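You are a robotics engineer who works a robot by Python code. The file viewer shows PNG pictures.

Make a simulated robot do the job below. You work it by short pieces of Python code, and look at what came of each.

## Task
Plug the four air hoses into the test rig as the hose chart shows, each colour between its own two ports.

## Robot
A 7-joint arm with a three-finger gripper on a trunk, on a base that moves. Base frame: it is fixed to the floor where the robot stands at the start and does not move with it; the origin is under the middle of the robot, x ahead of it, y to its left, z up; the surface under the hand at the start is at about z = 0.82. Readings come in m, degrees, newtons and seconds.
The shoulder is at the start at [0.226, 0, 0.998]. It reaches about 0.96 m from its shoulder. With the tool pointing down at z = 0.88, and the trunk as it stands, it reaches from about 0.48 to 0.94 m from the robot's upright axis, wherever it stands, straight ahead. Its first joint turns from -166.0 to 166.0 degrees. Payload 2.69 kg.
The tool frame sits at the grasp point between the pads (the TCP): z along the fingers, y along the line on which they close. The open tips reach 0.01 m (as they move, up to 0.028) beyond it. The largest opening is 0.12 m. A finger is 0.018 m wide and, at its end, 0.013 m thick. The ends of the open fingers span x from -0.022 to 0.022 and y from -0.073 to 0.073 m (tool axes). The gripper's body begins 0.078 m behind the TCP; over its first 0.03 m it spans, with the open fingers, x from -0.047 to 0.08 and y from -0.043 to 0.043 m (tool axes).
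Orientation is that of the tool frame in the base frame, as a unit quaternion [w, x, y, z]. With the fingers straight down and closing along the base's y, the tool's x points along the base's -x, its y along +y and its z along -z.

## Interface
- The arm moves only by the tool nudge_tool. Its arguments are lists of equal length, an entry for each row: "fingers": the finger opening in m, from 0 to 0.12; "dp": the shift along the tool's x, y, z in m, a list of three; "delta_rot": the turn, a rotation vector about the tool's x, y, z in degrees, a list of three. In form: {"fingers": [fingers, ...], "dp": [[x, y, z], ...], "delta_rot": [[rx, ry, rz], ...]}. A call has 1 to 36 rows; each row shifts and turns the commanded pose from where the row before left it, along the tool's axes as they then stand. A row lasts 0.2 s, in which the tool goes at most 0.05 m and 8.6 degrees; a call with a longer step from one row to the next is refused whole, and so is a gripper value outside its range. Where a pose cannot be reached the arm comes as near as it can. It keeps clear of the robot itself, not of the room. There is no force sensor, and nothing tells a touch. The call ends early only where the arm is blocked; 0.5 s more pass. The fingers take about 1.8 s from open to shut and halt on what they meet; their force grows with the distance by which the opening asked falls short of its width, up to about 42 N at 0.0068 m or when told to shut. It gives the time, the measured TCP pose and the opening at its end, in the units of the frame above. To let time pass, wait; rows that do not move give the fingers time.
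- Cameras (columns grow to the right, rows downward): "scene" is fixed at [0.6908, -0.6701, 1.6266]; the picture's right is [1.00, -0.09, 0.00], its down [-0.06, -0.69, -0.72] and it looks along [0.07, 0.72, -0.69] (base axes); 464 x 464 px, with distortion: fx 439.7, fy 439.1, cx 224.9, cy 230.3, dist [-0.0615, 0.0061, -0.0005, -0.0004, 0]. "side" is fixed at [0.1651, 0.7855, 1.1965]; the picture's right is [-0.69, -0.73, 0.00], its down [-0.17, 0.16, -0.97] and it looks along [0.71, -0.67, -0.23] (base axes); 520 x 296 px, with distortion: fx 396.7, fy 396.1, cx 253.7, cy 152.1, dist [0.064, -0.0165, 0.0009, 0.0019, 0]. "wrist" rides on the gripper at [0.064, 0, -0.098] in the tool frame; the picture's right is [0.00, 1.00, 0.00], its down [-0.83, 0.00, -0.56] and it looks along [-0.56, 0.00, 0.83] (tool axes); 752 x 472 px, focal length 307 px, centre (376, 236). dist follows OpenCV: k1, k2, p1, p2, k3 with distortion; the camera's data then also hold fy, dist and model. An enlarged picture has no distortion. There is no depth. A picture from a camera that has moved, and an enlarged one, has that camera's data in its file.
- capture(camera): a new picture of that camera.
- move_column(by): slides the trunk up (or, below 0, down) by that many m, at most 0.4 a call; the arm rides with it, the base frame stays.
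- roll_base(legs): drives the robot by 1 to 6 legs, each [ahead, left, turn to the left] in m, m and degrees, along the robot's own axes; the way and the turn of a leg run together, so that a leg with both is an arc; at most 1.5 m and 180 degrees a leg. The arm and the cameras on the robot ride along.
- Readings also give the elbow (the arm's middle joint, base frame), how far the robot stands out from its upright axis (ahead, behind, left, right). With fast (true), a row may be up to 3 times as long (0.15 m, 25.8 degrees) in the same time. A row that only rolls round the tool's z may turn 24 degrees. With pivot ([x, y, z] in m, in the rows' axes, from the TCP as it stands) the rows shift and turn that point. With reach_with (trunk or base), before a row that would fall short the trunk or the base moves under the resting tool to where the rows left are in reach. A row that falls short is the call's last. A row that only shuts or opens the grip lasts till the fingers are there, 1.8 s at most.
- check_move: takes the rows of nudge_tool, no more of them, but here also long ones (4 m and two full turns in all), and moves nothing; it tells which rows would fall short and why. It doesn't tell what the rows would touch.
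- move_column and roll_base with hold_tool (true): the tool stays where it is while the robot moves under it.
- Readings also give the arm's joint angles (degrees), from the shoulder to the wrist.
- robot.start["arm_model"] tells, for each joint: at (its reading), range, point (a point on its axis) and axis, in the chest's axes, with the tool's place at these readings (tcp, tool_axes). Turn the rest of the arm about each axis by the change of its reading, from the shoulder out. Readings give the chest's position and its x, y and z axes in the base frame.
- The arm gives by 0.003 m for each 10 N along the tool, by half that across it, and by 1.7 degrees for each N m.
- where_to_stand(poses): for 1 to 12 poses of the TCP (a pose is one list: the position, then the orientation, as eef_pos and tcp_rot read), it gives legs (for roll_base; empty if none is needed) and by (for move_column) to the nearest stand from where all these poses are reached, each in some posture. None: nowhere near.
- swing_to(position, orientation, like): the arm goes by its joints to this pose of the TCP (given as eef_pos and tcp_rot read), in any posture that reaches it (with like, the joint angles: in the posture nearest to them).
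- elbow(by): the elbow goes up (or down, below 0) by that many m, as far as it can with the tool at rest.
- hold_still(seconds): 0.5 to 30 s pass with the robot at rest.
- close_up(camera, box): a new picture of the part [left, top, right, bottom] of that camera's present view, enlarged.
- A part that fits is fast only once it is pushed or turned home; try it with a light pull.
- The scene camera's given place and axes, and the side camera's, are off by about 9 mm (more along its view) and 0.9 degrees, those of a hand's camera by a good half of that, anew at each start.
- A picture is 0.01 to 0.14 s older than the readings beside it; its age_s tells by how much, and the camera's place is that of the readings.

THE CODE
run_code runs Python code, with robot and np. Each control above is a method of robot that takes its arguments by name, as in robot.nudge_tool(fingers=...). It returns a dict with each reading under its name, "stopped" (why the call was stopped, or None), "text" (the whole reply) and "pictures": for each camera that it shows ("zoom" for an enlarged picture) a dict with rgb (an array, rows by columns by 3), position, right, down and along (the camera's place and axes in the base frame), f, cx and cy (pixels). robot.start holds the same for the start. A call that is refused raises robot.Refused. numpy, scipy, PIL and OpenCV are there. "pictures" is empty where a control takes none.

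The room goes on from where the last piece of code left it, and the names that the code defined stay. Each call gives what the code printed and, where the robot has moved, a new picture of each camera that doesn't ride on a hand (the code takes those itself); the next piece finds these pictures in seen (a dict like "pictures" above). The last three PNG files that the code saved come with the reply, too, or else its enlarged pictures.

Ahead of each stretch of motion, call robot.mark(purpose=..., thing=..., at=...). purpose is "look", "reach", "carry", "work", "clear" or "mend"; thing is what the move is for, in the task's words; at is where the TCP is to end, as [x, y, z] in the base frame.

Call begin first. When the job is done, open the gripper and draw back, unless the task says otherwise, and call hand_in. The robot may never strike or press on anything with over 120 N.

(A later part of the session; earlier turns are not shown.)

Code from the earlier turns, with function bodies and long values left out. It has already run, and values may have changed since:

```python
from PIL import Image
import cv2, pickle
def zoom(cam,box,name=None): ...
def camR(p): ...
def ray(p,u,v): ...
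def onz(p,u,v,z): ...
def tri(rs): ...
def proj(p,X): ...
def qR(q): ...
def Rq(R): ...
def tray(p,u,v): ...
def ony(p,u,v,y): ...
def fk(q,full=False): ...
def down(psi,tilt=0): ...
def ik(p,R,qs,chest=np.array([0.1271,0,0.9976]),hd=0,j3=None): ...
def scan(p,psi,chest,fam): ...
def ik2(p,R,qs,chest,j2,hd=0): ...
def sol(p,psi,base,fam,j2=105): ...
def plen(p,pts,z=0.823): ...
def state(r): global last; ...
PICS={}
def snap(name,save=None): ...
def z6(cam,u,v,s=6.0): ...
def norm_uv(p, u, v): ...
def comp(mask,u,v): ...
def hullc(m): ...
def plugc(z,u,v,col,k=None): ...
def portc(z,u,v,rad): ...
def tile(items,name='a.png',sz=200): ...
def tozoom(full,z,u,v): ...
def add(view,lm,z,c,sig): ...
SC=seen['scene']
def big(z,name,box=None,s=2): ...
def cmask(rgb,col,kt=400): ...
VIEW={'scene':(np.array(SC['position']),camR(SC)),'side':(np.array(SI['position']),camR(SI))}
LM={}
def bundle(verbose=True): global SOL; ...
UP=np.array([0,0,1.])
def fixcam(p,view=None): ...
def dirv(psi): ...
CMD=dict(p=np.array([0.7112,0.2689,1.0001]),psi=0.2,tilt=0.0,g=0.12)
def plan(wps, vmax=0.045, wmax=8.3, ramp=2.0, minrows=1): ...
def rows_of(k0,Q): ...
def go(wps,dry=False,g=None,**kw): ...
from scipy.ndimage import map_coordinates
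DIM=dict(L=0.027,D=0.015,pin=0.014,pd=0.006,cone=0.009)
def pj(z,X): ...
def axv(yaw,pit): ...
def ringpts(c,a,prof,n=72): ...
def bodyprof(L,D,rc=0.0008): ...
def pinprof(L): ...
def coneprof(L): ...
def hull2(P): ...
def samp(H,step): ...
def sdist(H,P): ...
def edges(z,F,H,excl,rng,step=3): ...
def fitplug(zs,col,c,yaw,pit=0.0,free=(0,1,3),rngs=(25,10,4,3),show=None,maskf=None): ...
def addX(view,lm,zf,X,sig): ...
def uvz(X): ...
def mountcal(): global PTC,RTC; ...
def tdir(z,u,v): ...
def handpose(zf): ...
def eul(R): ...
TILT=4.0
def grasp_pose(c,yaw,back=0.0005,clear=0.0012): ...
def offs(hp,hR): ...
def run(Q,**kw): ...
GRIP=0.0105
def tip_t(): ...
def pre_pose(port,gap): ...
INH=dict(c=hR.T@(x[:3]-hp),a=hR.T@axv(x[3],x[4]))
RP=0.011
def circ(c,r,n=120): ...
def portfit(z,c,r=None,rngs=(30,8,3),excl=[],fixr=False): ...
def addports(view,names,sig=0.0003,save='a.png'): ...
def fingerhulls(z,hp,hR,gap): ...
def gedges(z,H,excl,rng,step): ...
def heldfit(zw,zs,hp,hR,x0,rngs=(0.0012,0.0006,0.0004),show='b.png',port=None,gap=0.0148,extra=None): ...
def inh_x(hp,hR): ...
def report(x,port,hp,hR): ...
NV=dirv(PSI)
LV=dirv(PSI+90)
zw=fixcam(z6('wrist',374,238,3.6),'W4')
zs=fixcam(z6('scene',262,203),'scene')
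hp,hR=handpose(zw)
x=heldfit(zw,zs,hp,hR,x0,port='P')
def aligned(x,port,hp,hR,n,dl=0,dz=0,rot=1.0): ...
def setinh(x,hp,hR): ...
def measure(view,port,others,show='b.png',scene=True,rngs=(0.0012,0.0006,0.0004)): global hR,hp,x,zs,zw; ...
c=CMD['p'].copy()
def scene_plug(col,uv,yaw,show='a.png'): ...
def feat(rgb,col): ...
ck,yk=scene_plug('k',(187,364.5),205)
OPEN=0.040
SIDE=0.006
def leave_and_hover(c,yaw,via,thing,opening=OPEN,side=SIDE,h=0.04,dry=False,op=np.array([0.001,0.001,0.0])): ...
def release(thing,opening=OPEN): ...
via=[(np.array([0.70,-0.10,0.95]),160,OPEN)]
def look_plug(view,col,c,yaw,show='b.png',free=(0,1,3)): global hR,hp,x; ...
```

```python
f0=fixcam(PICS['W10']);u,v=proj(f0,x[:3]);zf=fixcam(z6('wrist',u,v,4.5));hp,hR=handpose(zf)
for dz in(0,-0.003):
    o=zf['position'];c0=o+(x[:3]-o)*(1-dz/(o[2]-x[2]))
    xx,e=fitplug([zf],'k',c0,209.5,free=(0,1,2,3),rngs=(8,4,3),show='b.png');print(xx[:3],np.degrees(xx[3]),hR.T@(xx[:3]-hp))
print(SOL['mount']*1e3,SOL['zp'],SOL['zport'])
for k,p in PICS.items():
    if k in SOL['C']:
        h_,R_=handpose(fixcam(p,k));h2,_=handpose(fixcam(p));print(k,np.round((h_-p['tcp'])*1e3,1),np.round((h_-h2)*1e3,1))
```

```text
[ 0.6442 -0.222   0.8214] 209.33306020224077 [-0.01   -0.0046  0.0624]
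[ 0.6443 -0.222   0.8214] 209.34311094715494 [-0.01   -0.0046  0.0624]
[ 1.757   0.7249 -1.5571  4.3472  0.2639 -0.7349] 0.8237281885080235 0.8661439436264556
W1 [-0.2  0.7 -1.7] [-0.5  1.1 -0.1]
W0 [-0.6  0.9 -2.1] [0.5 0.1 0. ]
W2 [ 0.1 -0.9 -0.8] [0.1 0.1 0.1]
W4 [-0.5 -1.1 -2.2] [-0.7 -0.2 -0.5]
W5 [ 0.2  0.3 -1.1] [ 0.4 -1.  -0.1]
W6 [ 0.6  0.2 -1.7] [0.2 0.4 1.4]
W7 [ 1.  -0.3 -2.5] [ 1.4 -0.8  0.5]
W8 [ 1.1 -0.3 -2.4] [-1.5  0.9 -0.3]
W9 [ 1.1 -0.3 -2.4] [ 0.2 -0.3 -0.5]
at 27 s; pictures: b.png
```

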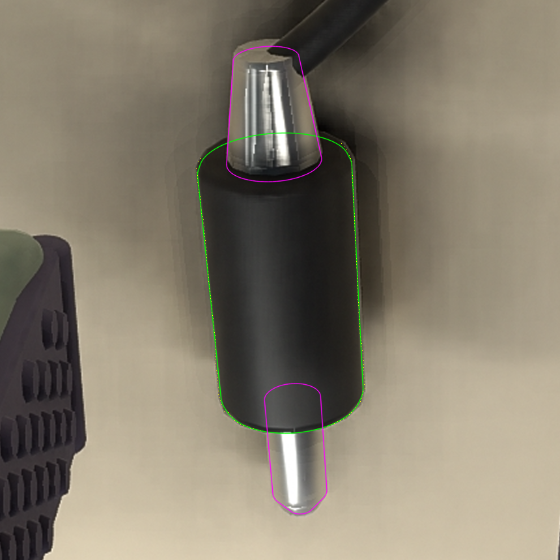

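```python
ZOFF=-0.0019
def hover_measure(view,col,c,yaw,show='b.png'):
    global x,hp,hR
    P_=snap(view,'w.png');f0=fixcam(P_);u,v=proj(f0,c);zf=fixcam(z6('wrist',u,v,4.5));h0,hR=handpose(zf)
    zs_=[last['eef_pos'][2]+ZOFF,h0[2],CMD['p'][2]+ZOFF+0.0004];zf['position']=zf['position']+UP*(np.mean(zs_)-h0[2]);hp,hR=handpose(zf)
    xs=np.array([fitplug([zf],col,np.r_[c[:2],SOL['zp']]+dirv(yaw)*dx,yaw,rngs=(40,20,8,3))[0] for dx in(-0.002,0,0.002)])
    xm=np.median(xs,0);x,e=fitplug([zf],col,xm[:3],np.degrees(xm[3]),rngs=(4,3),show=show)
    xx,e=fitplug([zf],col,x[:3],np.degrees(x[3]),free=(0,1,2,3),rngs=(6,4,3))
    print('z est',np.round(zs_,4),'size says dz %.1f'%((xx[2]-x[2])*1e3),'spread',np.round(np.ptp(xs[:,:2],axis=0)*1e3,2))
    print('plug',x[:3],'yaw %.2f'%np.degrees(x[3]),'vs expected',(x[:3]-c)*1e3,'in tool',hR.T@(x[:3]-hp),'hand',hp,np.round(eul(hR),2))
def descend(side=SIDE,opening=OPEN,back=0.0,clear=0.0008):
    global GP,GY
    GY=np.degrees(x[3]);op,oy,ot=offs(hp,hR);GY=CMD['psi']+((GY+oy-CMD['psi']+180)%360-180)
    GP=grasp_pose(x[:3],np.degrees(x[3]),back,clear)+op;s=dirv(GY+90)*side
    return go([(GP+s+UP*0.014,GY,opening,TILT+ot),(GP+s,GY,opening,TILT+ot)],vmax=0.02,ramp=1.5,g=opening)
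def close_on(dp=np.zeros(3)):
    p_=GP+dp
    return run(np.array([np.r_[p_,CMD['psi'],GRIP,CMD['tilt']],np.r_[p_,CMD['psi'],GRIP,CMD['tilt']]]))
hover_measure('W10','k',x[:3].copy(),209.4)
cw=x[:3].copy()
r=descend()
def at_plug(col,c,yaw,show='b.png',rngs=(14,6,3)):
    global x,hp,hR
    zf=fixcam(z6('wrist',374,212,4));hp,hR=handpose(zf);big(zf,'a.png',s=1.5)
    hc=CMD['p']-OPX
    c0=hp+(c-hc)
    xs=np.array([fitplug([zf],col,c0+dirv(yaw)*dx,yaw,free=(0,1,2,3),rngs=rngs)[0] for dx in(-0.0015,0,0.0015,0.003)]);xm=np.median(xs,0)
    x,e=fitplug([zf],col,xm[:3],np.degrees(xm[3]),free=(0,1,2,3),rngs=(4,3),show=show)
    print('spread',np.round(np.ptp(xs[:,:3],axis=0)*1e3,2),'in tool',hR.T@(x[:3]-hp),'yaw rel %.2f'%((np.degrees(x[3])-eul(hR)[0]+180)%360-180),'hand',hp,np.round(eul(hR),2))
OPX=GP-grasp_pose(cw,np.degrees(x[3]),0,0.0008)
at_plug('k',cw,np.degrees(x[3]))
print('wanted',down(0,TILT).T@(-grasp_pose(np.zeros(3),0,0,0.0008)))
```

```text
z est [0.8849 0.883  0.8852] size says dz -1.1 spread [0. 0.]
plug [ 0.6449 -0.2217  0.8237] yaw 209.43 vs expected [-0.734  -0.3493  0.    ] in tool [-0.0094 -0.0046  0.0614] hand [ 0.6589 -0.2201  0.8844] [-153.88    3.66   -0.16]
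t 28.6 pos [ 0.6546 -0.2225  0.8507] psi -150.67 z-axis [-0.065  -0.0356 -0.9972] gap 0.0399 q [11.9, 107.5, 95.5, 88.9, 68.9, 82.5, -128.1] elbow [0.6949, 0.148, 1.106] base [0.1385, 0.2497, 0.2] chest [0.2642, 0.2515, 1.0006] stopped None
   rows 4 meas-cmd mm [-1.4231  0.9872  1.7168]
spread [0.44 0.22 0.43] in tool [-0.0078 -0.0062  0.0253] yaw rel -0.22 hand [ 0.6565 -0.2239  0.8472] [-150.58    4.24   -0.08]
wanted [-0.0092  0.      0.0236]
at 29 s; pictures: scene, side, w.png, a.png, b.png
```

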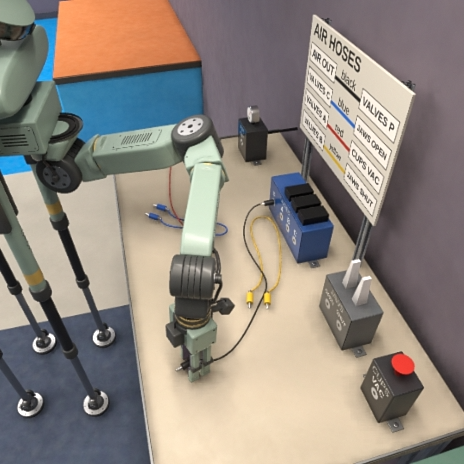

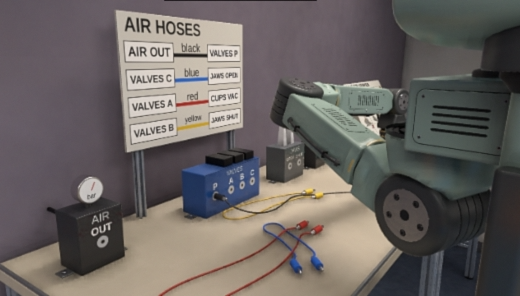

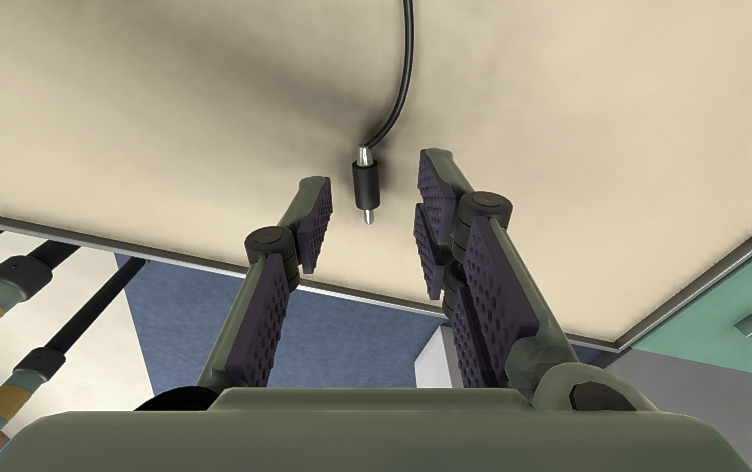

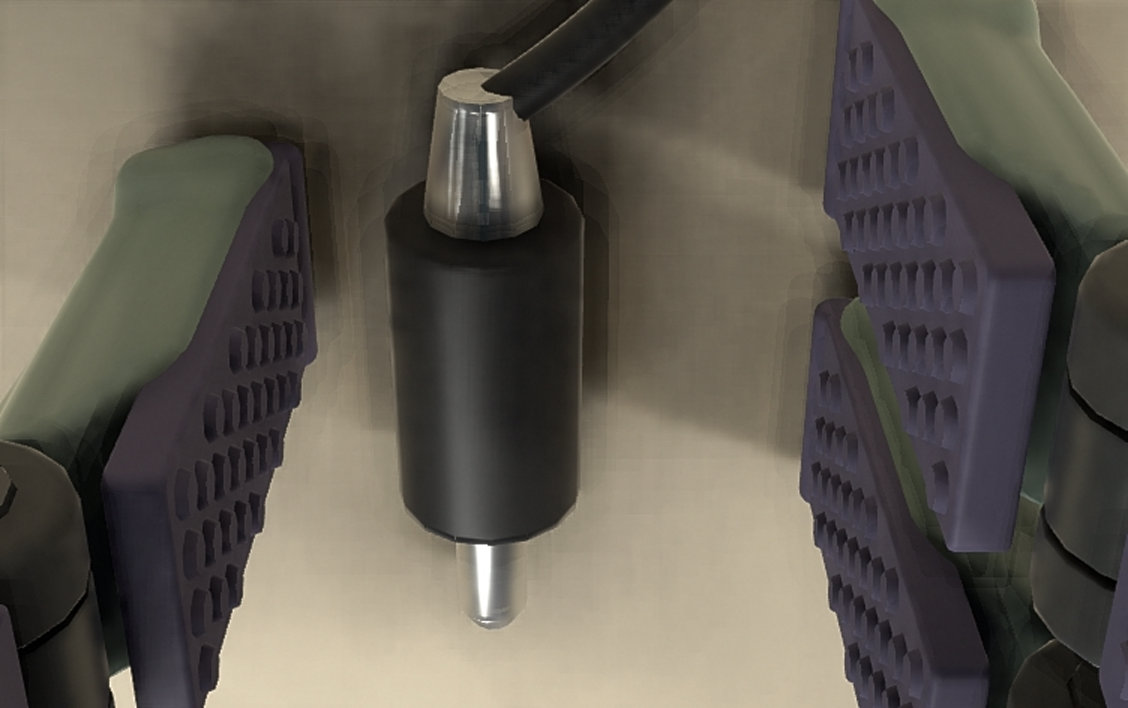

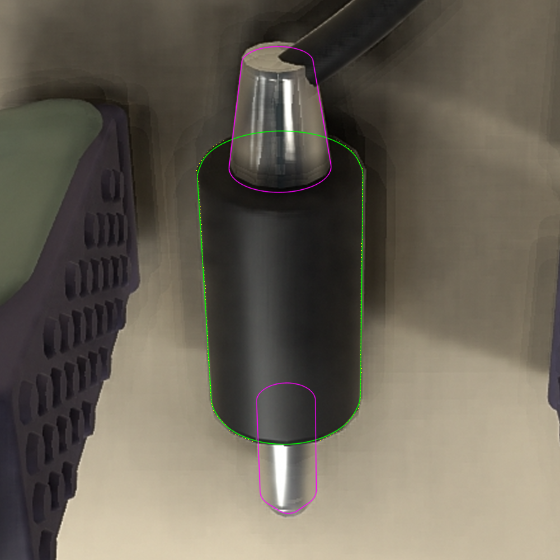

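```python
r=close_on(-dirv(GY)*0.0016-UP*0.0008)
def held_check(col,show='b.png'):
    global x,hp,hR
    zf=fixcam(z6('wrist',374,218,4.5));hp,hR=handpose(zf);big(zf,'a.png',s=1.5);ps=eul(hR)[0];out=[]
    for dx in(-0.008,-0.0095,-0.011,-0.0125,-0.014):
        xx,e=fitplug([zf],col,hp+hR@np.array([dx,0,0.024]),ps,free=(0,1,2,3),rngs=(12,6,3));out.append(np.r_[hR.T@(xx[:3]-hp),xx[3]])
    out=np.array(out);print(np.round(out[:,:3]*1e3,1).tolist());xm=np.median(out,0)
    x,e=fitplug([zf],col,hp+hR@xm[:3],np.degrees(xm[3]),free=(0,1,2,3),rngs=(4,3),show=show);setinh(x,hp,hR);print(INH,'hand',hp,np.round(eul(hR),2))
held_check('k')
```

```text
t 29.4 pos [ 0.6527 -0.2149  0.849 ] psi -150.68 z-axis [-0.0602 -0.0385 -0.9974] gap 0.0148 q [10.7, 107.8, 95.4, 90.8, 69.1, 81.9, -128.8] elbow [0.6953, 0.1535, 1.1087] base [0.1385, 0.2497, 0.2] chest [0.2643, 0.2514, 1.0005] stopped None
   rows 2 meas-cmd mm [-1.7592  2.5777  0.8168]
[[-7.4, 0.0, 21.1], [-12.3, -0.2, 24.7], [-12.2, -0.2, 24.5], [-12.2, -0.2, 24.5], [-12.2, -0.2, 24.5]]
{'c': array([-0.0122, -0.0002,  0.0245]), 'a': array([-0.9974,  0.0042,  0.0718])} hand [ 0.6541 -0.2167  0.8462] [-150.54    4.11    0.16]
at 30 s; pictures: scene, side, a.png, b.png
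```

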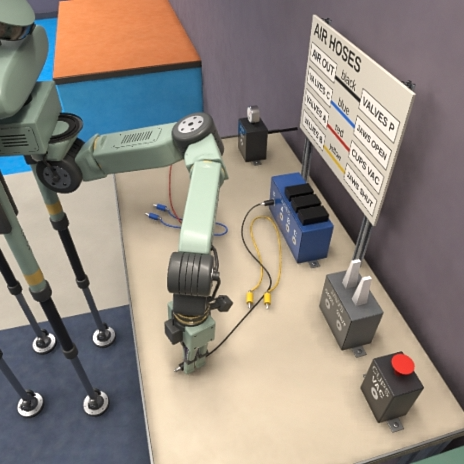

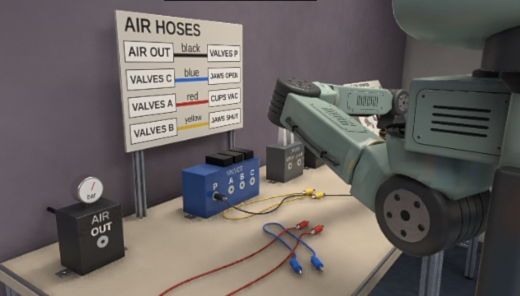

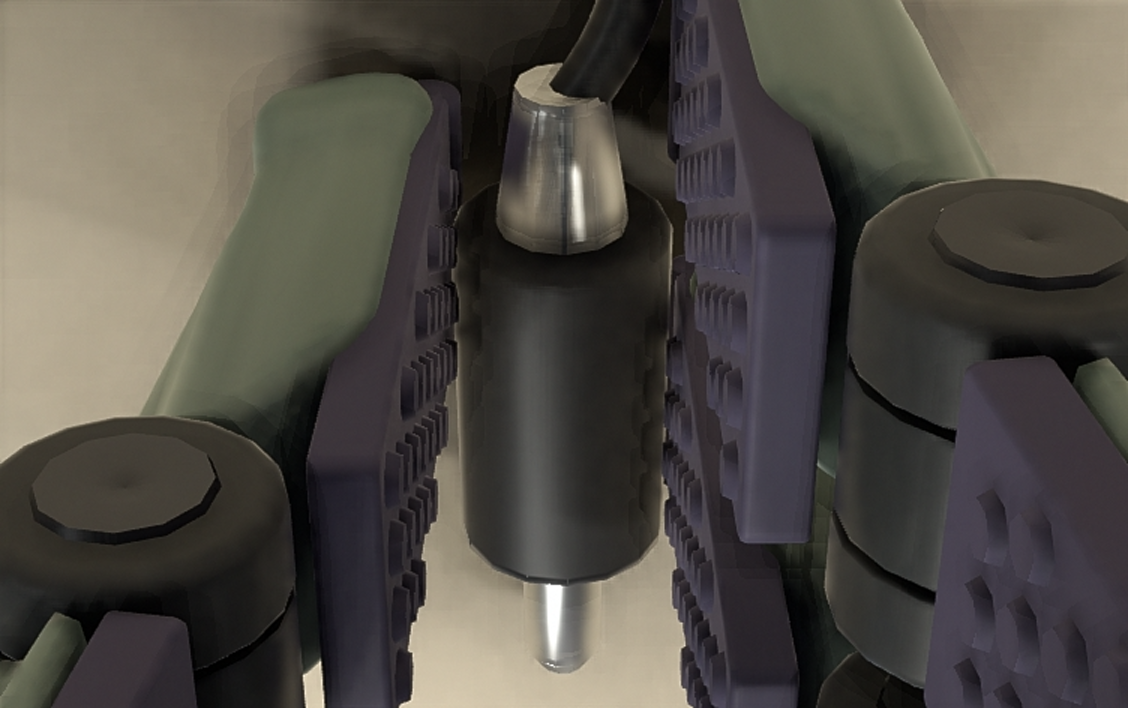

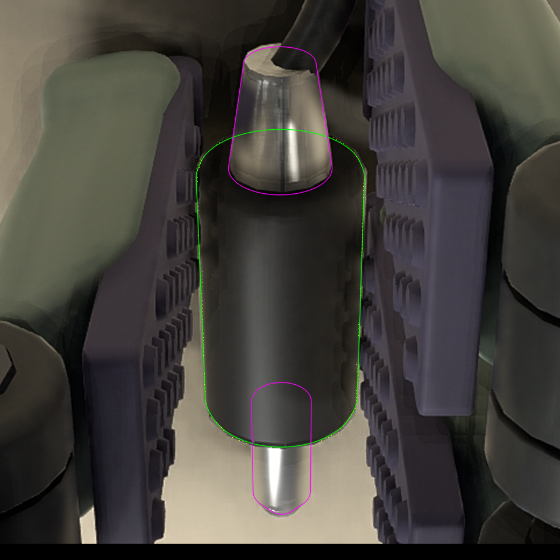

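```python
INH['c']=INH['c']+[0.0003,0,-0.0005]
def carry(port,via,thing,gap=0.016,dry=False,op=np.array([0.0,-0.0003,0.0015]),wmax=7.5,vmax=0.04,appr=None):
    pp,ps,tl=pre_pose(port,gap);c=CMD['p'].copy();ps=ps+360*np.round((via[-1][1]-ps)/360);sg=np.sign(ps-CMD['psi'])
    ap=appr if appr is not None else -NV*0.035+UP*0.02
    wp=[(c+[0,0,0.03],CMD['psi']+sg*2,GRIP)]+via+[(pp+op+ap,ps-sg*8,GRIP),(pp+op,ps,GRIP,tl)]
    if dry: return go(wp,dry=True,g=GRIP,wmax=wmax,vmax=vmax)
    robot.mark(purpose='carry',thing=thing,at=pp.tolist())
    return go(wp,g=GRIP,wmax=wmax,vmax=vmax)
via=[(np.array([0.665,-0.15,0.99]),178,GRIP),(np.array([0.69,0.02,1.05]),130,GRIP),(np.array([0.70,0.25,1.04]),75,GRIP),(np.array([0.715,0.42,0.97]),38,GRIP)]
Q=carry('AIR',via,'',dry=True,appr=-NV*0.035+UP*0.025-LV*0.012)
print(np.round(np.linalg.norm(Q[:,:3]-(LM['P']-NV*0.036),axis=1),2))
```

```text
30 rows every row is in reach
[0.47 0.47 0.46 0.45 0.43 0.42 0.4  0.39 0.37 0.35 0.33 0.32 0.3  0.28 0.27 0.25 0.24 0.24 0.23 0.24 0.24 0.24 0.25 0.26 0.27 0.29 0.3  0.3  0.31 0.31]
at 30 s; pictures: scene, side
```

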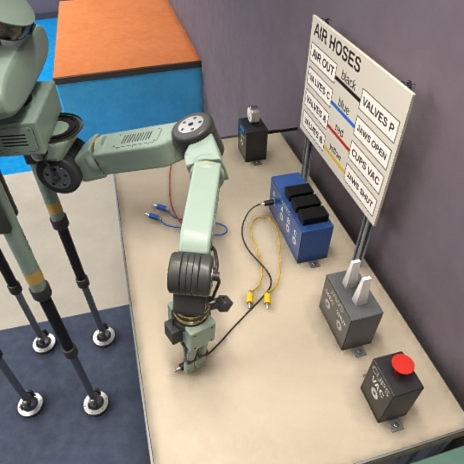

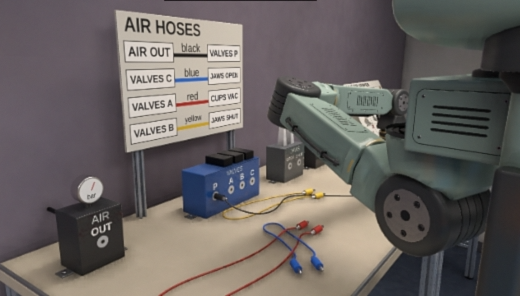

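```python
r=carry('AIR',via,'black hose, plug to AIR OUT',appr=-NV*0.035+UP*0.025-LV*0.012)
d=measure('W11','AIR',[],rngs=(0.002,0.001,0.0006,0.0004))
```

```text
t 36.2 pos [0.7792 0.5041 0.8906] psi 9.63 z-axis [ 0.0748  0.0163 -0.9971] gap 0.0148 q [-86.1, 98.7, 77.6, 106.6, 80.5, 95.6, 148.5] elbow [0.42, 0.6031, 1.0624] base [0.1385, 0.2497, 0.2] chest [0.2637, 0.252, 0.9983] stopped None
   rows 30 meas-cmd mm [-1.2253  0.8846  0.0196]
   AIR d mm [ 0.14 -1.18] r 11.106 inl 0.88
hand [0.7797 0.5059 0.888 ] [9.58 4.46 0.3 ]
tip-port mm: n -15.64 l 2.54 z -0.74 yaw err 0.19 pitch 0.35 in hand [-0.0119 -0.0002  0.024 ] [-0.9974  0.0042  0.0718]
tip-port mm: n -15.45 l 2.19 z -1.05 yaw err -0.71 pitch 1.14 in hand [-0.012  -0.0002  0.0247] [-0.9983 -0.0116  0.058 ]
at 36 s; pictures: scene, side, w.png, b.png
```

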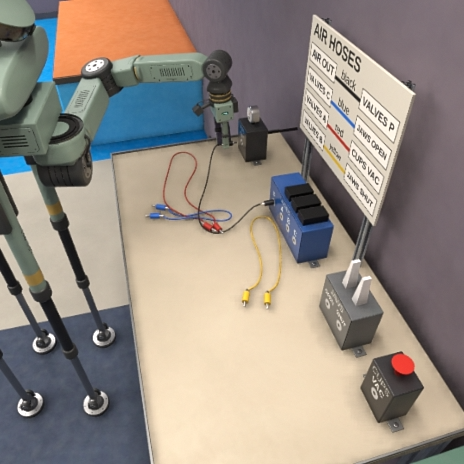

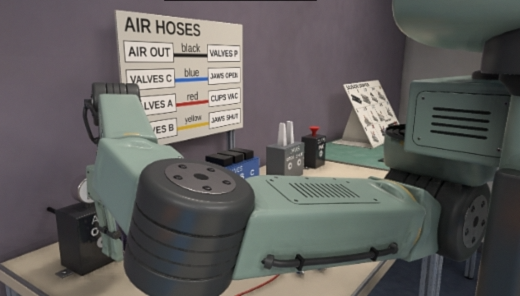

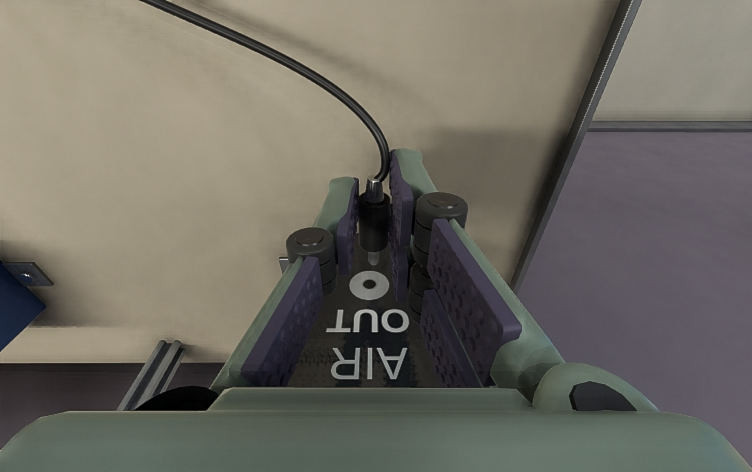

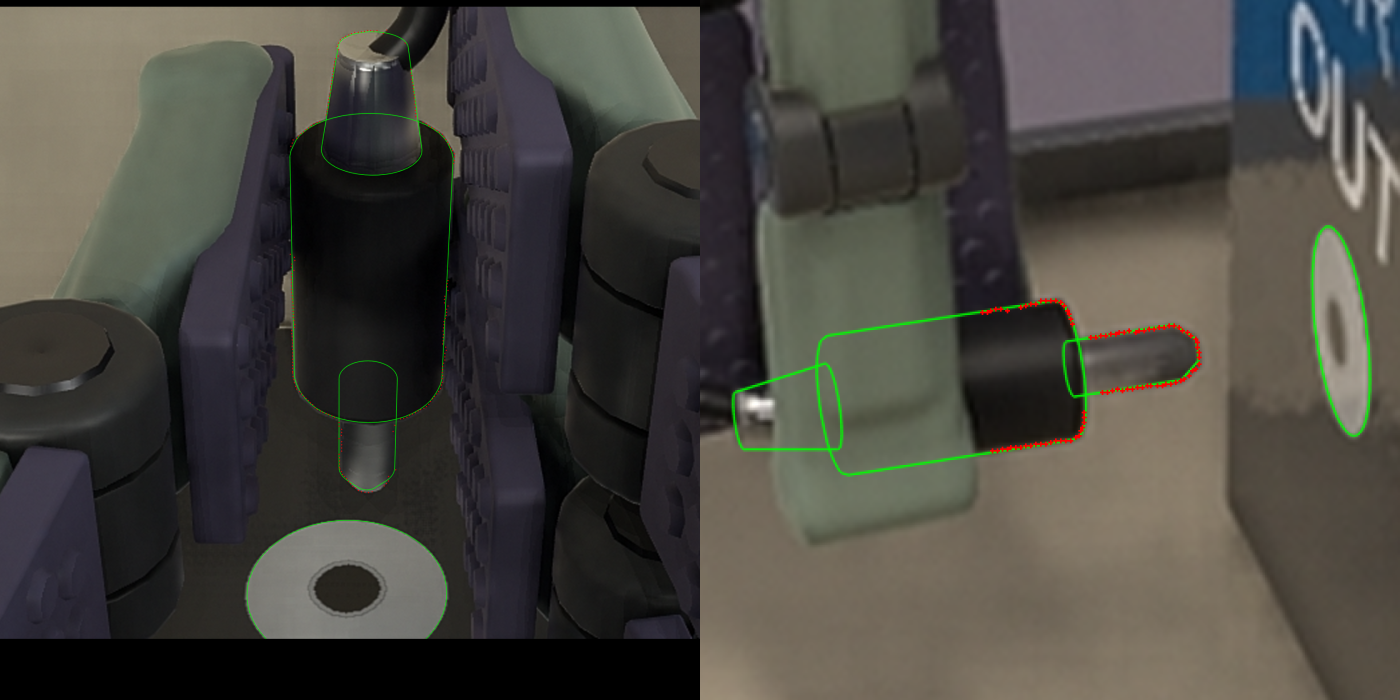

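```python
def to_mouth(port,thing,rot=0.8):
    setinh(x,hp,hR);p_,ps,tl=aligned(x,port,hp,hR,-0.0025,rot=rot)
    robot.mark(purpose='work',thing=thing,at=(p_+NV*0.0165).tolist())
    return go([(p_,ps,GRIP,tl)],g=GRIP,vmax=0.008,wmax=2,ramp=1.5)
to_mouth('AIR','black hose, plug into AIR OUT')
d=measure('W12','AIR',[])
```

```text
t 37.6 pos [0.7946 0.5064 0.8926] psi 10.22 z-axis [ 0.0556  0.007  -0.9984] gap 0.0148 q [-83.3, 99.1, 78.4, 102.8, 80.0, 96.4, 148.8] elbow [0.4396, 0.6012, 1.0632] base [0.1385, 0.2497, 0.2] chest [0.2638, 0.252, 0.9983] stopped None
   rows 4 meas-cmd mm [0.6064 3.5043 0.3235]
   AIR d mm [-0.59 -1.56] r 11.209 inl 0.98
hand [0.7927 0.506  0.8906] [10.27  3.22 -0.05]
tip-port mm: n -2.60 l 0.73 z 0.32 yaw err -0.05 pitch -0.10 in hand [-0.012  -0.0002  0.0247] [-0.9983 -0.0116  0.058 ]
tip-port mm: n -2.72 l 0.81 z 0.85 yaw err 0.13 pitch 0.66 in hand [-0.0119 -0.0002  0.0245] [-0.999  -0.0085  0.0447]
at 38 s; pictures: scene, side, w.png, b.png
```

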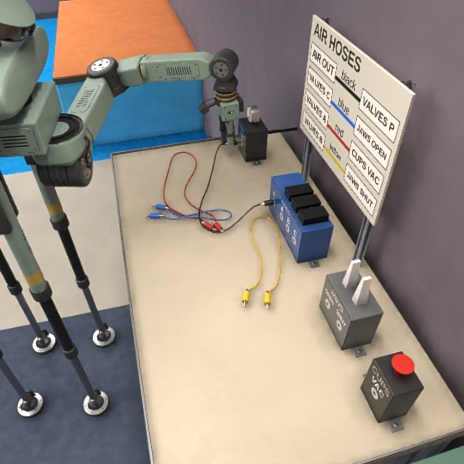

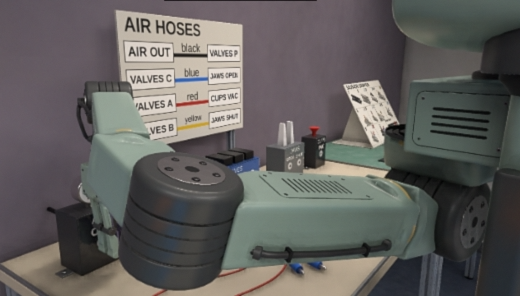

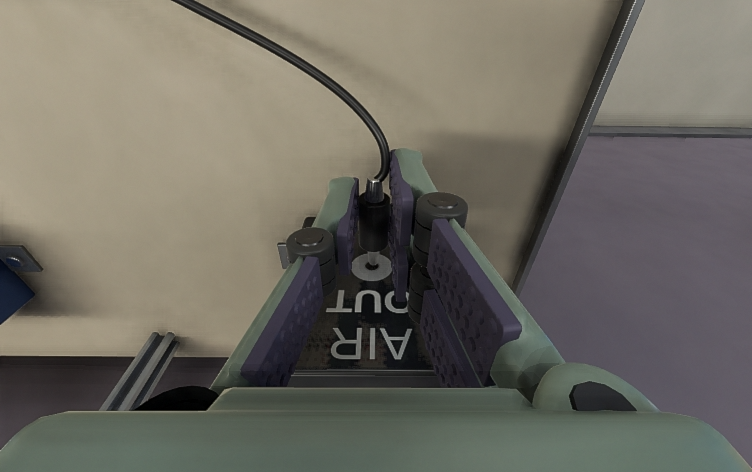

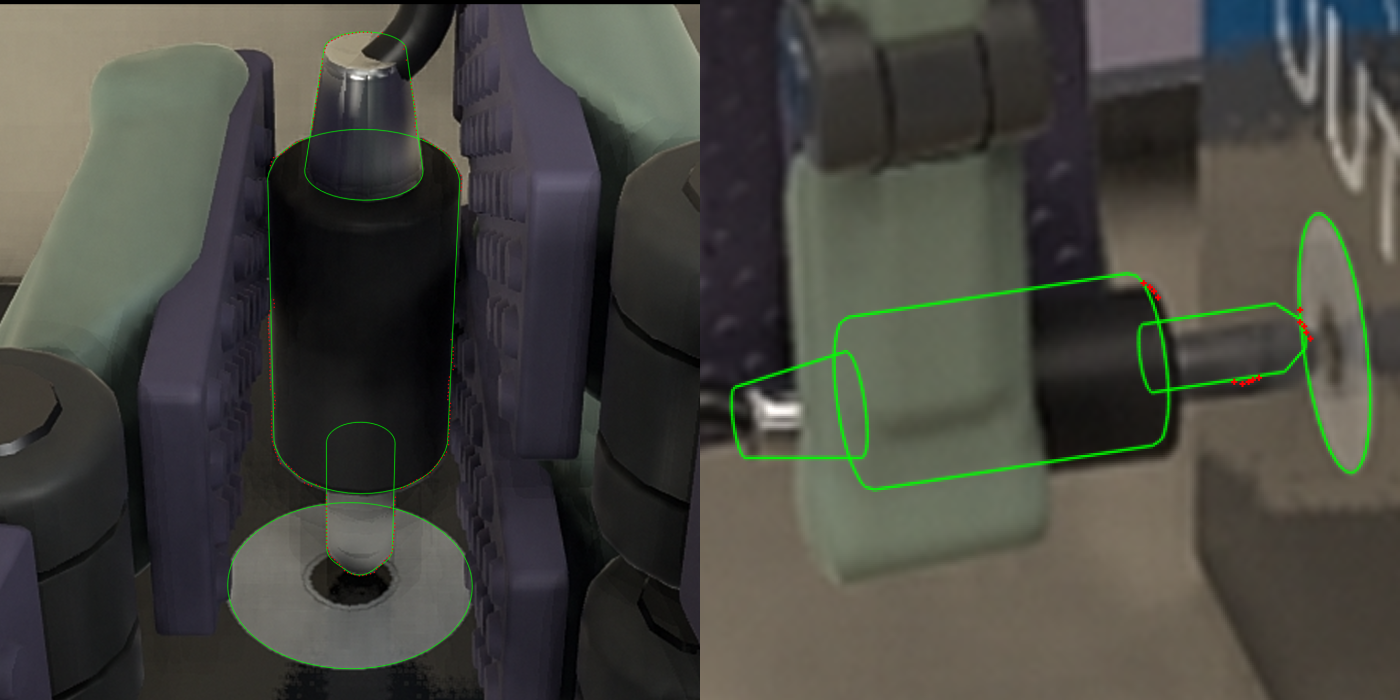

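```python
def edge_score(z,x,hp,hR):
    F=cv2.GaussianBlur(z['rgb'].astype(np.float32),(0,0),1.0);a=axv(x[3],x[4]);fh=fingerhulls(z,hp,hR,0.0148)[:1]
    Hb=hull2(pj(z,ringpts(x[:3],a,bodyprof(DIM['L'],DIM['D']),36)));Hp=hull2(pj(z,ringpts(x[:3],a,pinprof(DIM['L']),36)));tot=[]
    for H,ex in[(Hb,fh+[Hp]),(Hp,fh+[Hb])]:
        P,N=samp(H,1.0);ok=np.ones(len(P),bool)
        for E in ex: ok&=sdist(E,P)>2
        P,N=P[ok],N[ok];V=[np.stack([map_coordinates(F[...,i],[(P+t*N)[:,1]-.5,(P+t*N)[:,0]-.5],order=1,mode='nearest') for i in range(3)],-1) for t in(-1,1)]
        tot.append(np.sqrt(np.linalg.norm(V[0]-V[1],axis=1)))
    return np.concatenate(tot).mean()
def refit(port,show='b.png',rngs=(0.0008,0.0005,0.0004)):
    global x,hp,hR,zw
    hp,hR=handpose(zw);x0=heldfit(zw,None,hp,hR,inh_x(hp,hR),port=port,show=show,rngs=(0.002,0.001,0.0005))
    los=LM[port]-zw['position'];los/=np.linalg.norm(los);ss=np.arange(-0.004,0.0041,0.00025)
    sc=[edge_score(zs,np.r_[x0[:3]+los*s,x0[3:]],hp+los*s,hR) for s in ss];s=ss[int(np.argmax(sc))];print('depth shift %.2f mm'%(s*1e3),'score %.1f vs median %.1f'%(max(sc),np.median(sc)))
    zw=dict(zw);zw['position']=zw['position']+los*s;hp,hR=handpose(zw)
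    x=heldfit(zw,zs,hp,hR,np.r_[x0[:3]+los*s,x0[3:]],port=port,show=show,rngs=rngs);return report(x,port,hp,hR)
d=refit('AIR')
```

```text
depth shift 3.00 mm score 6.7 vs median 2.6
tip-port mm: n -1.42 l 0.79 z -0.88 yaw err 0.17 pitch -0.70 in hand [-0.0112 -0.0002  0.0234] [-0.9976 -0.0078  0.0684]
at 38 s; pictures: b.png
```

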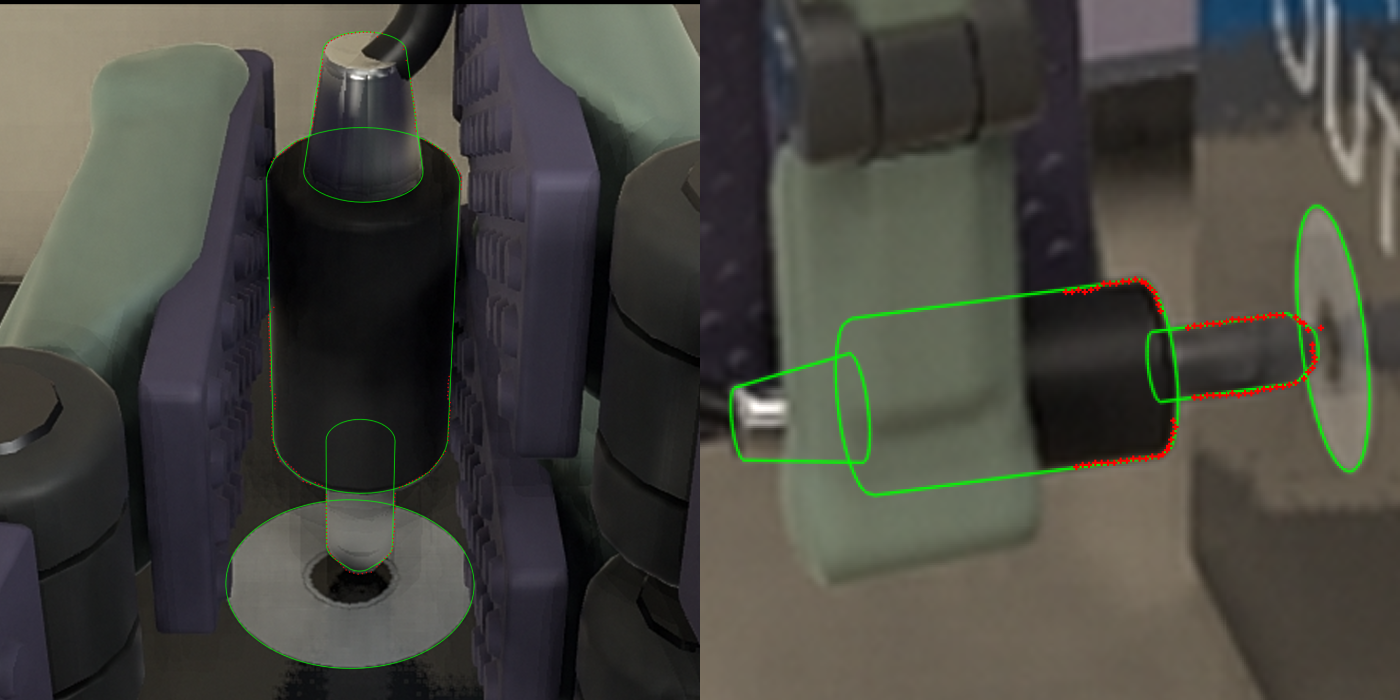

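```python
def measure(view,port,others,show='b.png',depth=True):
    global x,hp,hR,zw,zs
    snap(view,'w.png')
    P_=PICS[view];VIEW[view]=(np.array(P_['position']),camR(P_));f0=fixcam(P_);hp,hR=handpose(f0);x0=inh_x(hp,hR)
    for lm in [port]+others:
        u,v=proj(f0,LM[lm]);zf=fixcam(z6('wrist',u,v));a=axv(x0[3],x0[4])
        ex=[hull2(pj(zf,ringpts(x0[:3],a,[(s_,r_+0.0008) for s_,r_ in pr],24))) for pr in(bodyprof(DIM['L'],DIM['D']),pinprof(DIM['L']))]+fingerhulls(zf,hp,hR,0.014)
        c,r_,q,H=portfit(zf,LM[lm],excl=ex,rngs=(40,10,3));print('  ',lm,'d mm',np.round([(c-LM[lm])@LV*1e3,(c-LM[lm])[2]*1e3],2),'r %.3f'%(r_*1e3),'inl %.2f'%q)
        if abs(r_-RP)<0.0005 and q>0.5: addX(view,lm,zf,c,0.0003)
        else: print('   (not used)')
    bundle(False)
    v_=view if view in SOL['C'] else None
    zw=fixcam(z6('wrist',374,236,3.6),v_);hp,hR=handpose(zw);x0=inh_x(hp,hR)
    zs=fixcam(z6('scene',*proj(fixcam(SC,'scene'),x0[:3]+NV*0.01)),'scene')
    print('hand',hp,np.round(eul(hR),2));return refit(port,show)
def seated(port,show='c.png'):
    # shoulder's gap to the port face, from the scene camera alone
    z=fixcam(z6('scene',*proj(fixcam(SC,'scene'),LM[port]-NV*0.012)),'scene');F=cv2.GaussianBlur(z['rgb'].astype(np.float32),(0,0),0.8)
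    im=cv2.resize(z['rgb'],None,fx=3,fy=3,interpolation=cv2.INTER_CUBIC);c=LM[port]-NV*(DIM['L']/2-0.0001)
    for H in[hull2(pj(z,ringpts(c,NV,bodyprof(DIM['L'],DIM['D'])))),hull2(pj(z,circ(LM[port],RP)))]:
        for p in samp(H,4)[0]: cv2.circle(im,(int(p[0]*3),int(p[1]*3)),1,(0,255,0),-1)
    m=np.int32(pj(z,c)[0]*3);out=cv2.resize(im[m[1]-200:m[1]+200,m[0]-250:m[0]+250],None,fx=1.6,fy=1.6,interpolation=cv2.INTER_CUBIC)
    if show: Image.fromarray(out).save(show)
    return out
def push_home(port,deep=0.0205):
    global PHOME
    setinh(x,hp,hR);p0,ps,tl=aligned(x,port,hp,hR,0.0,rot=0);e0=np.array(last['eef_pos'])-CMD['p']
    n0=(p0-CMD['p'])@NV;first=p0-NV*min(n0,0.0008)
    r=run(np.array([np.r_[p,ps,GRIP,tl] for p in(first,p0+NV*0.003,p0+NV*0.008)]))
    lag=-(np.array(r['eef_pos'])-CMD['p']-e0)@NV;print('lag at 8 mm: %.1f'%(lag*1e3))
    if lag>0.0055: print('NOT ENTERED');return False
    r=run(np.array([np.r_[p0+NV*k,ps,GRIP,tl] for k in(0.013,0.0175,deep)]));PHOME=p0+NV*0.0138
    print('lag at end: %.1f'%(-(np.array(r['eef_pos'])-CMD['p']-e0)@NV*1e3));return True
def pull():
    return run(np.array([np.r_[PHOME+NV*k,CMD['psi'],GRIP,CMD['tilt']] for k in(0.0015,-0.002)]))
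ok=push_home('AIR')
_=seated('AIR')
big(z6('wrist',374,236,3.6),'a.png',s=1.3)
```

```text
t 38.8 pos [0.8021 0.5057 0.8925] psi 10.44 z-axis [ 0.0494  0.0085 -0.9987] gap 0.0148 q [-81.9, 99.3, 78.7, 100.9, 80.1, 96.6, 149.1] elbow [0.4488, 0.597, 1.063] base [0.1385, 0.2497, 0.2] chest [0.2636, 0.2521, 0.9983] stopped None
   rows 3 meas-cmd mm [-1.3106  2.0055 -0.6602]
lag at 8 mm: 2.1
t 39.6 pos [0.8106 0.5082 0.8926] psi 10.10 z-axis [ 0.0377  0.0053 -0.9993] gap 0.0148 q [-80.3, 99.5, 79.2, 98.6, 79.9, 97.2, 150.0] elbow [0.4591, 0.5933, 1.0674] base [0.1384, 0.2496, 0.2] chest [0.2632, 0.2519, 0.9983] stopped None
   rows 3 meas-cmd mm [-5.1337  2.4098 -0.5602]
lag at end: 5.8
at 40 s; pictures: scene, side, c.png, a.png
```

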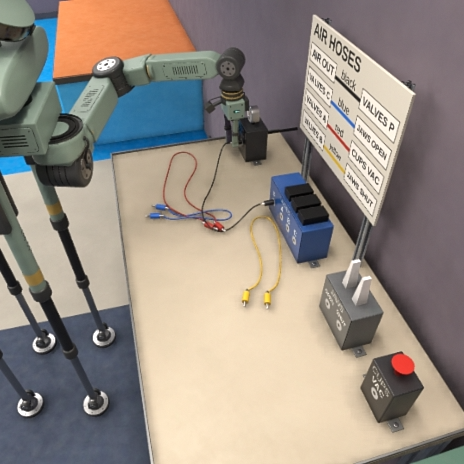

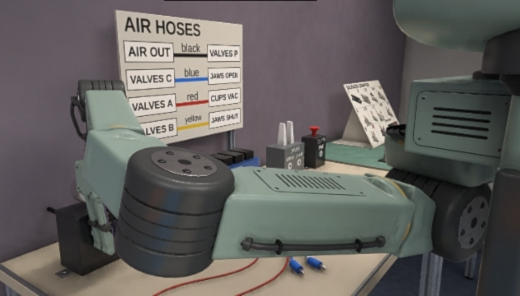

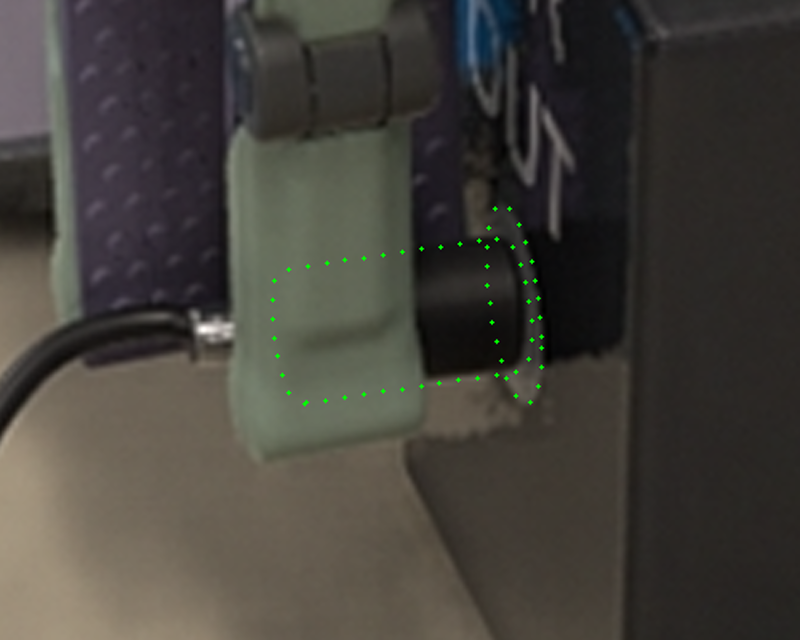

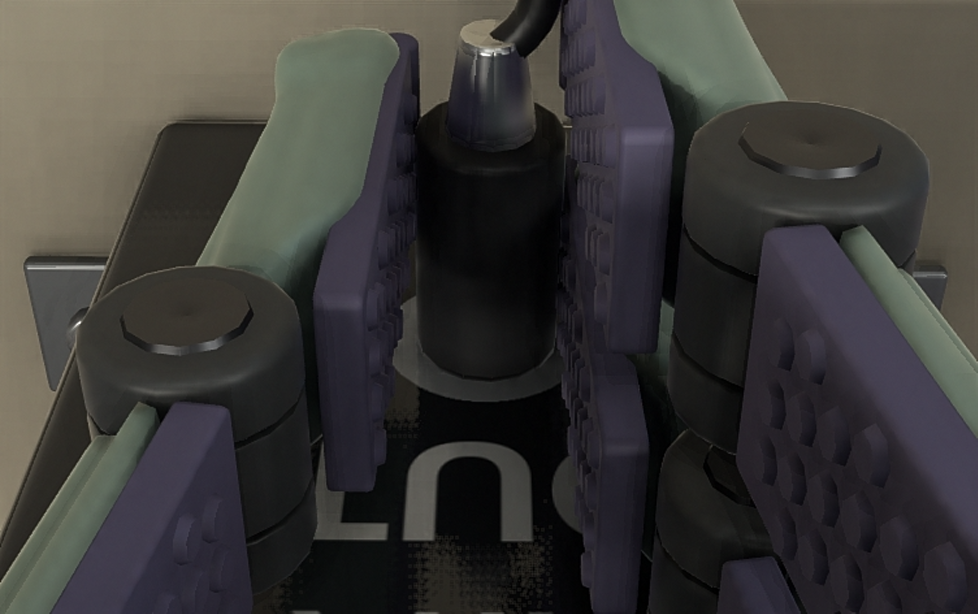

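```python
d=measure('W13','AIR',[])
big(z6('scene',245,125),'c.png')
big(z6('side',95,215,3),'a.png')
```

```text
AIR d mm [-1.57  0.14] r 10.889 inl 1.00
hand [0.8089 0.5075 0.8919] [10.26  2.06  0.09]
depth shift 1.25 mm score 3.7 vs median 2.2
tip-port mm: n 13.56 l -0.01 z 0.18 yaw err -0.26 pitch -0.97 in hand [-0.0117 -0.0002  0.0243] [-0.9985 -0.0153  0.0527]
at 40 s; pictures: b.png, c.png, a.png
```

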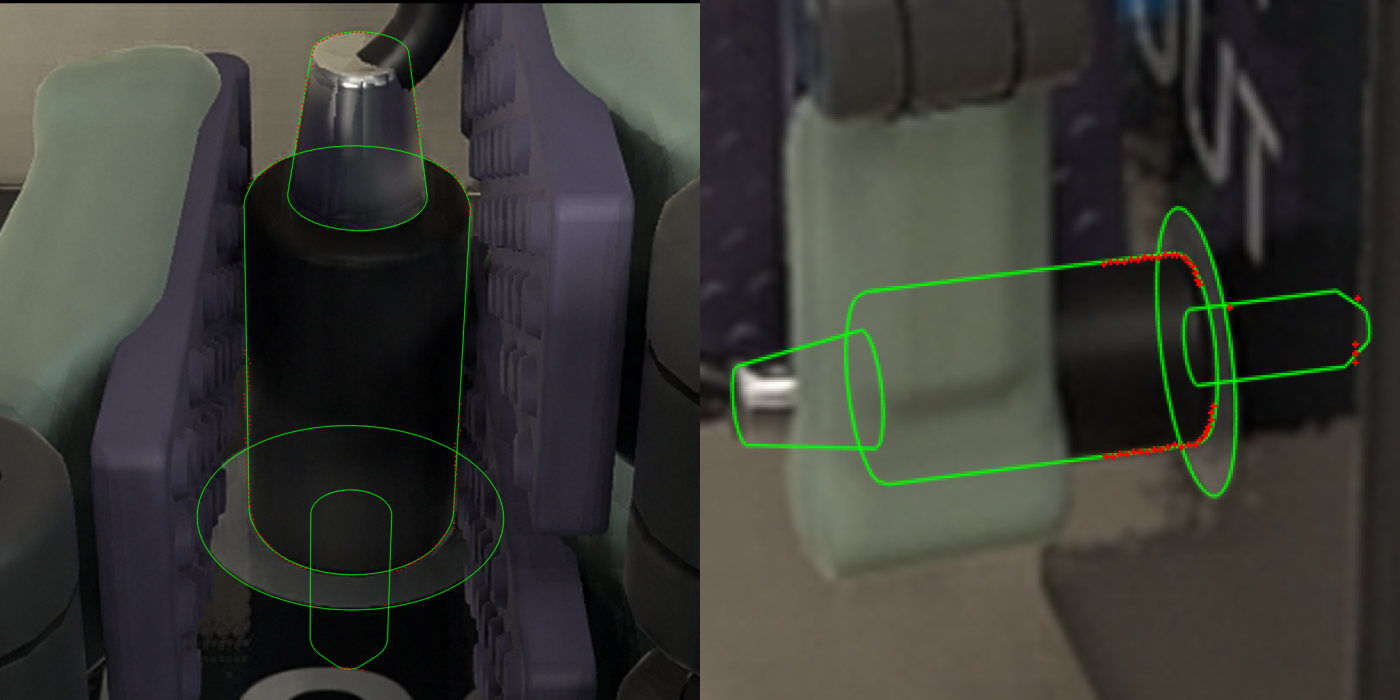

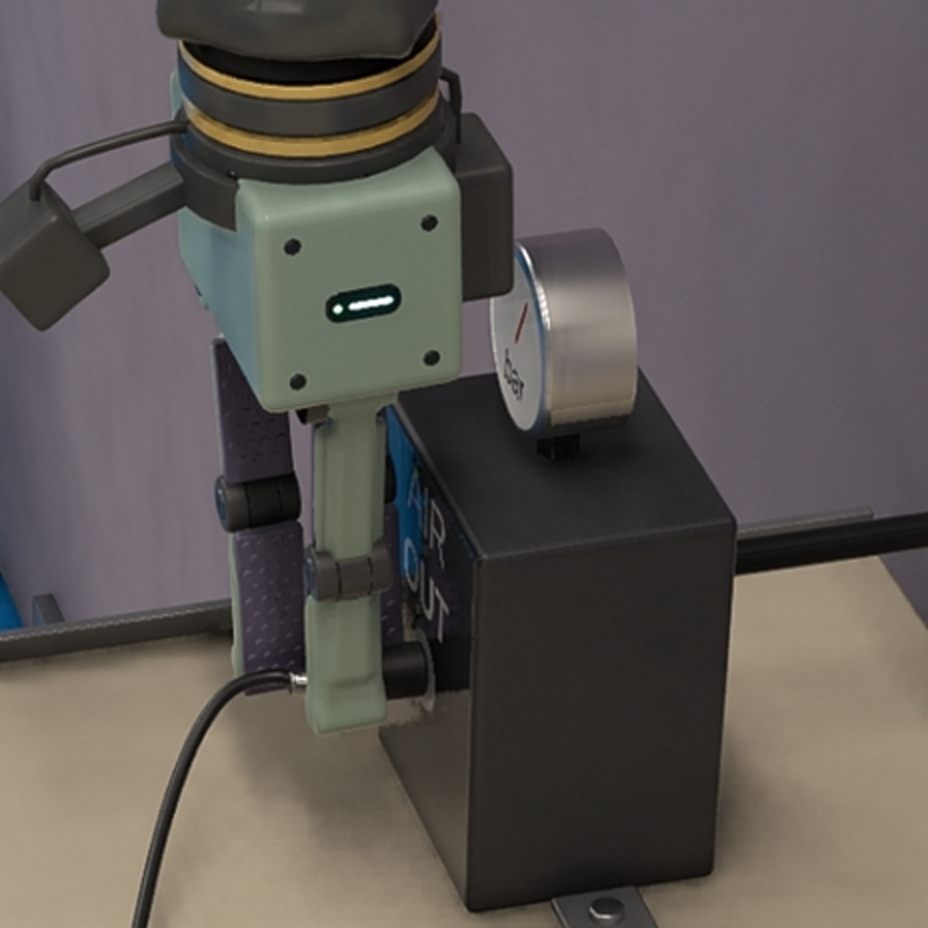

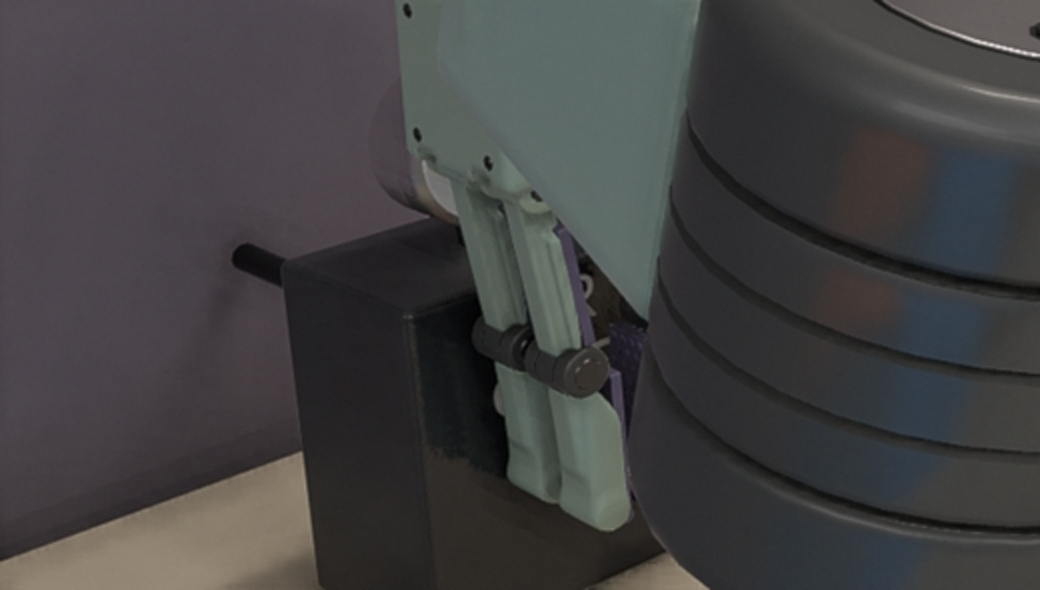

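```python
pull()
d=measure('W14','AIR',[])
big(z6('scene',205,215,5),'c.png')
```

```text
t 40.3 pos [0.8103 0.5076 0.8919] psi 10.10 z-axis [ 0.0574  0.0091 -0.9983] gap 0.0148 q [-81.2, 99.4, 78.9, 100.0, 80.4, 96.3, 149.5] elbow [0.4528, 0.5939, 1.0602] base [0.1389, 0.2498, 0.2] chest [0.265, 0.2516, 0.9983] stopped None
   rows 2 meas-cmd mm [ 3.1432  3.2684 -1.2602]
   AIR d mm [0.76 0.23] r 10.850 inl 0.96
hand [0.8087 0.5078 0.8909] [10.24  3.16  0.  ]
depth shift 0.75 mm score 3.7 vs median 2.1
tip-port mm: n 13.67 l -0.01 z 0.70 yaw err -0.25 pitch 1.21 in hand [-0.0119 -0.0002  0.0246] [-0.9993 -0.0147  0.0341]
at 40 s; pictures: scene, side, w.png, b.png, c.png
```

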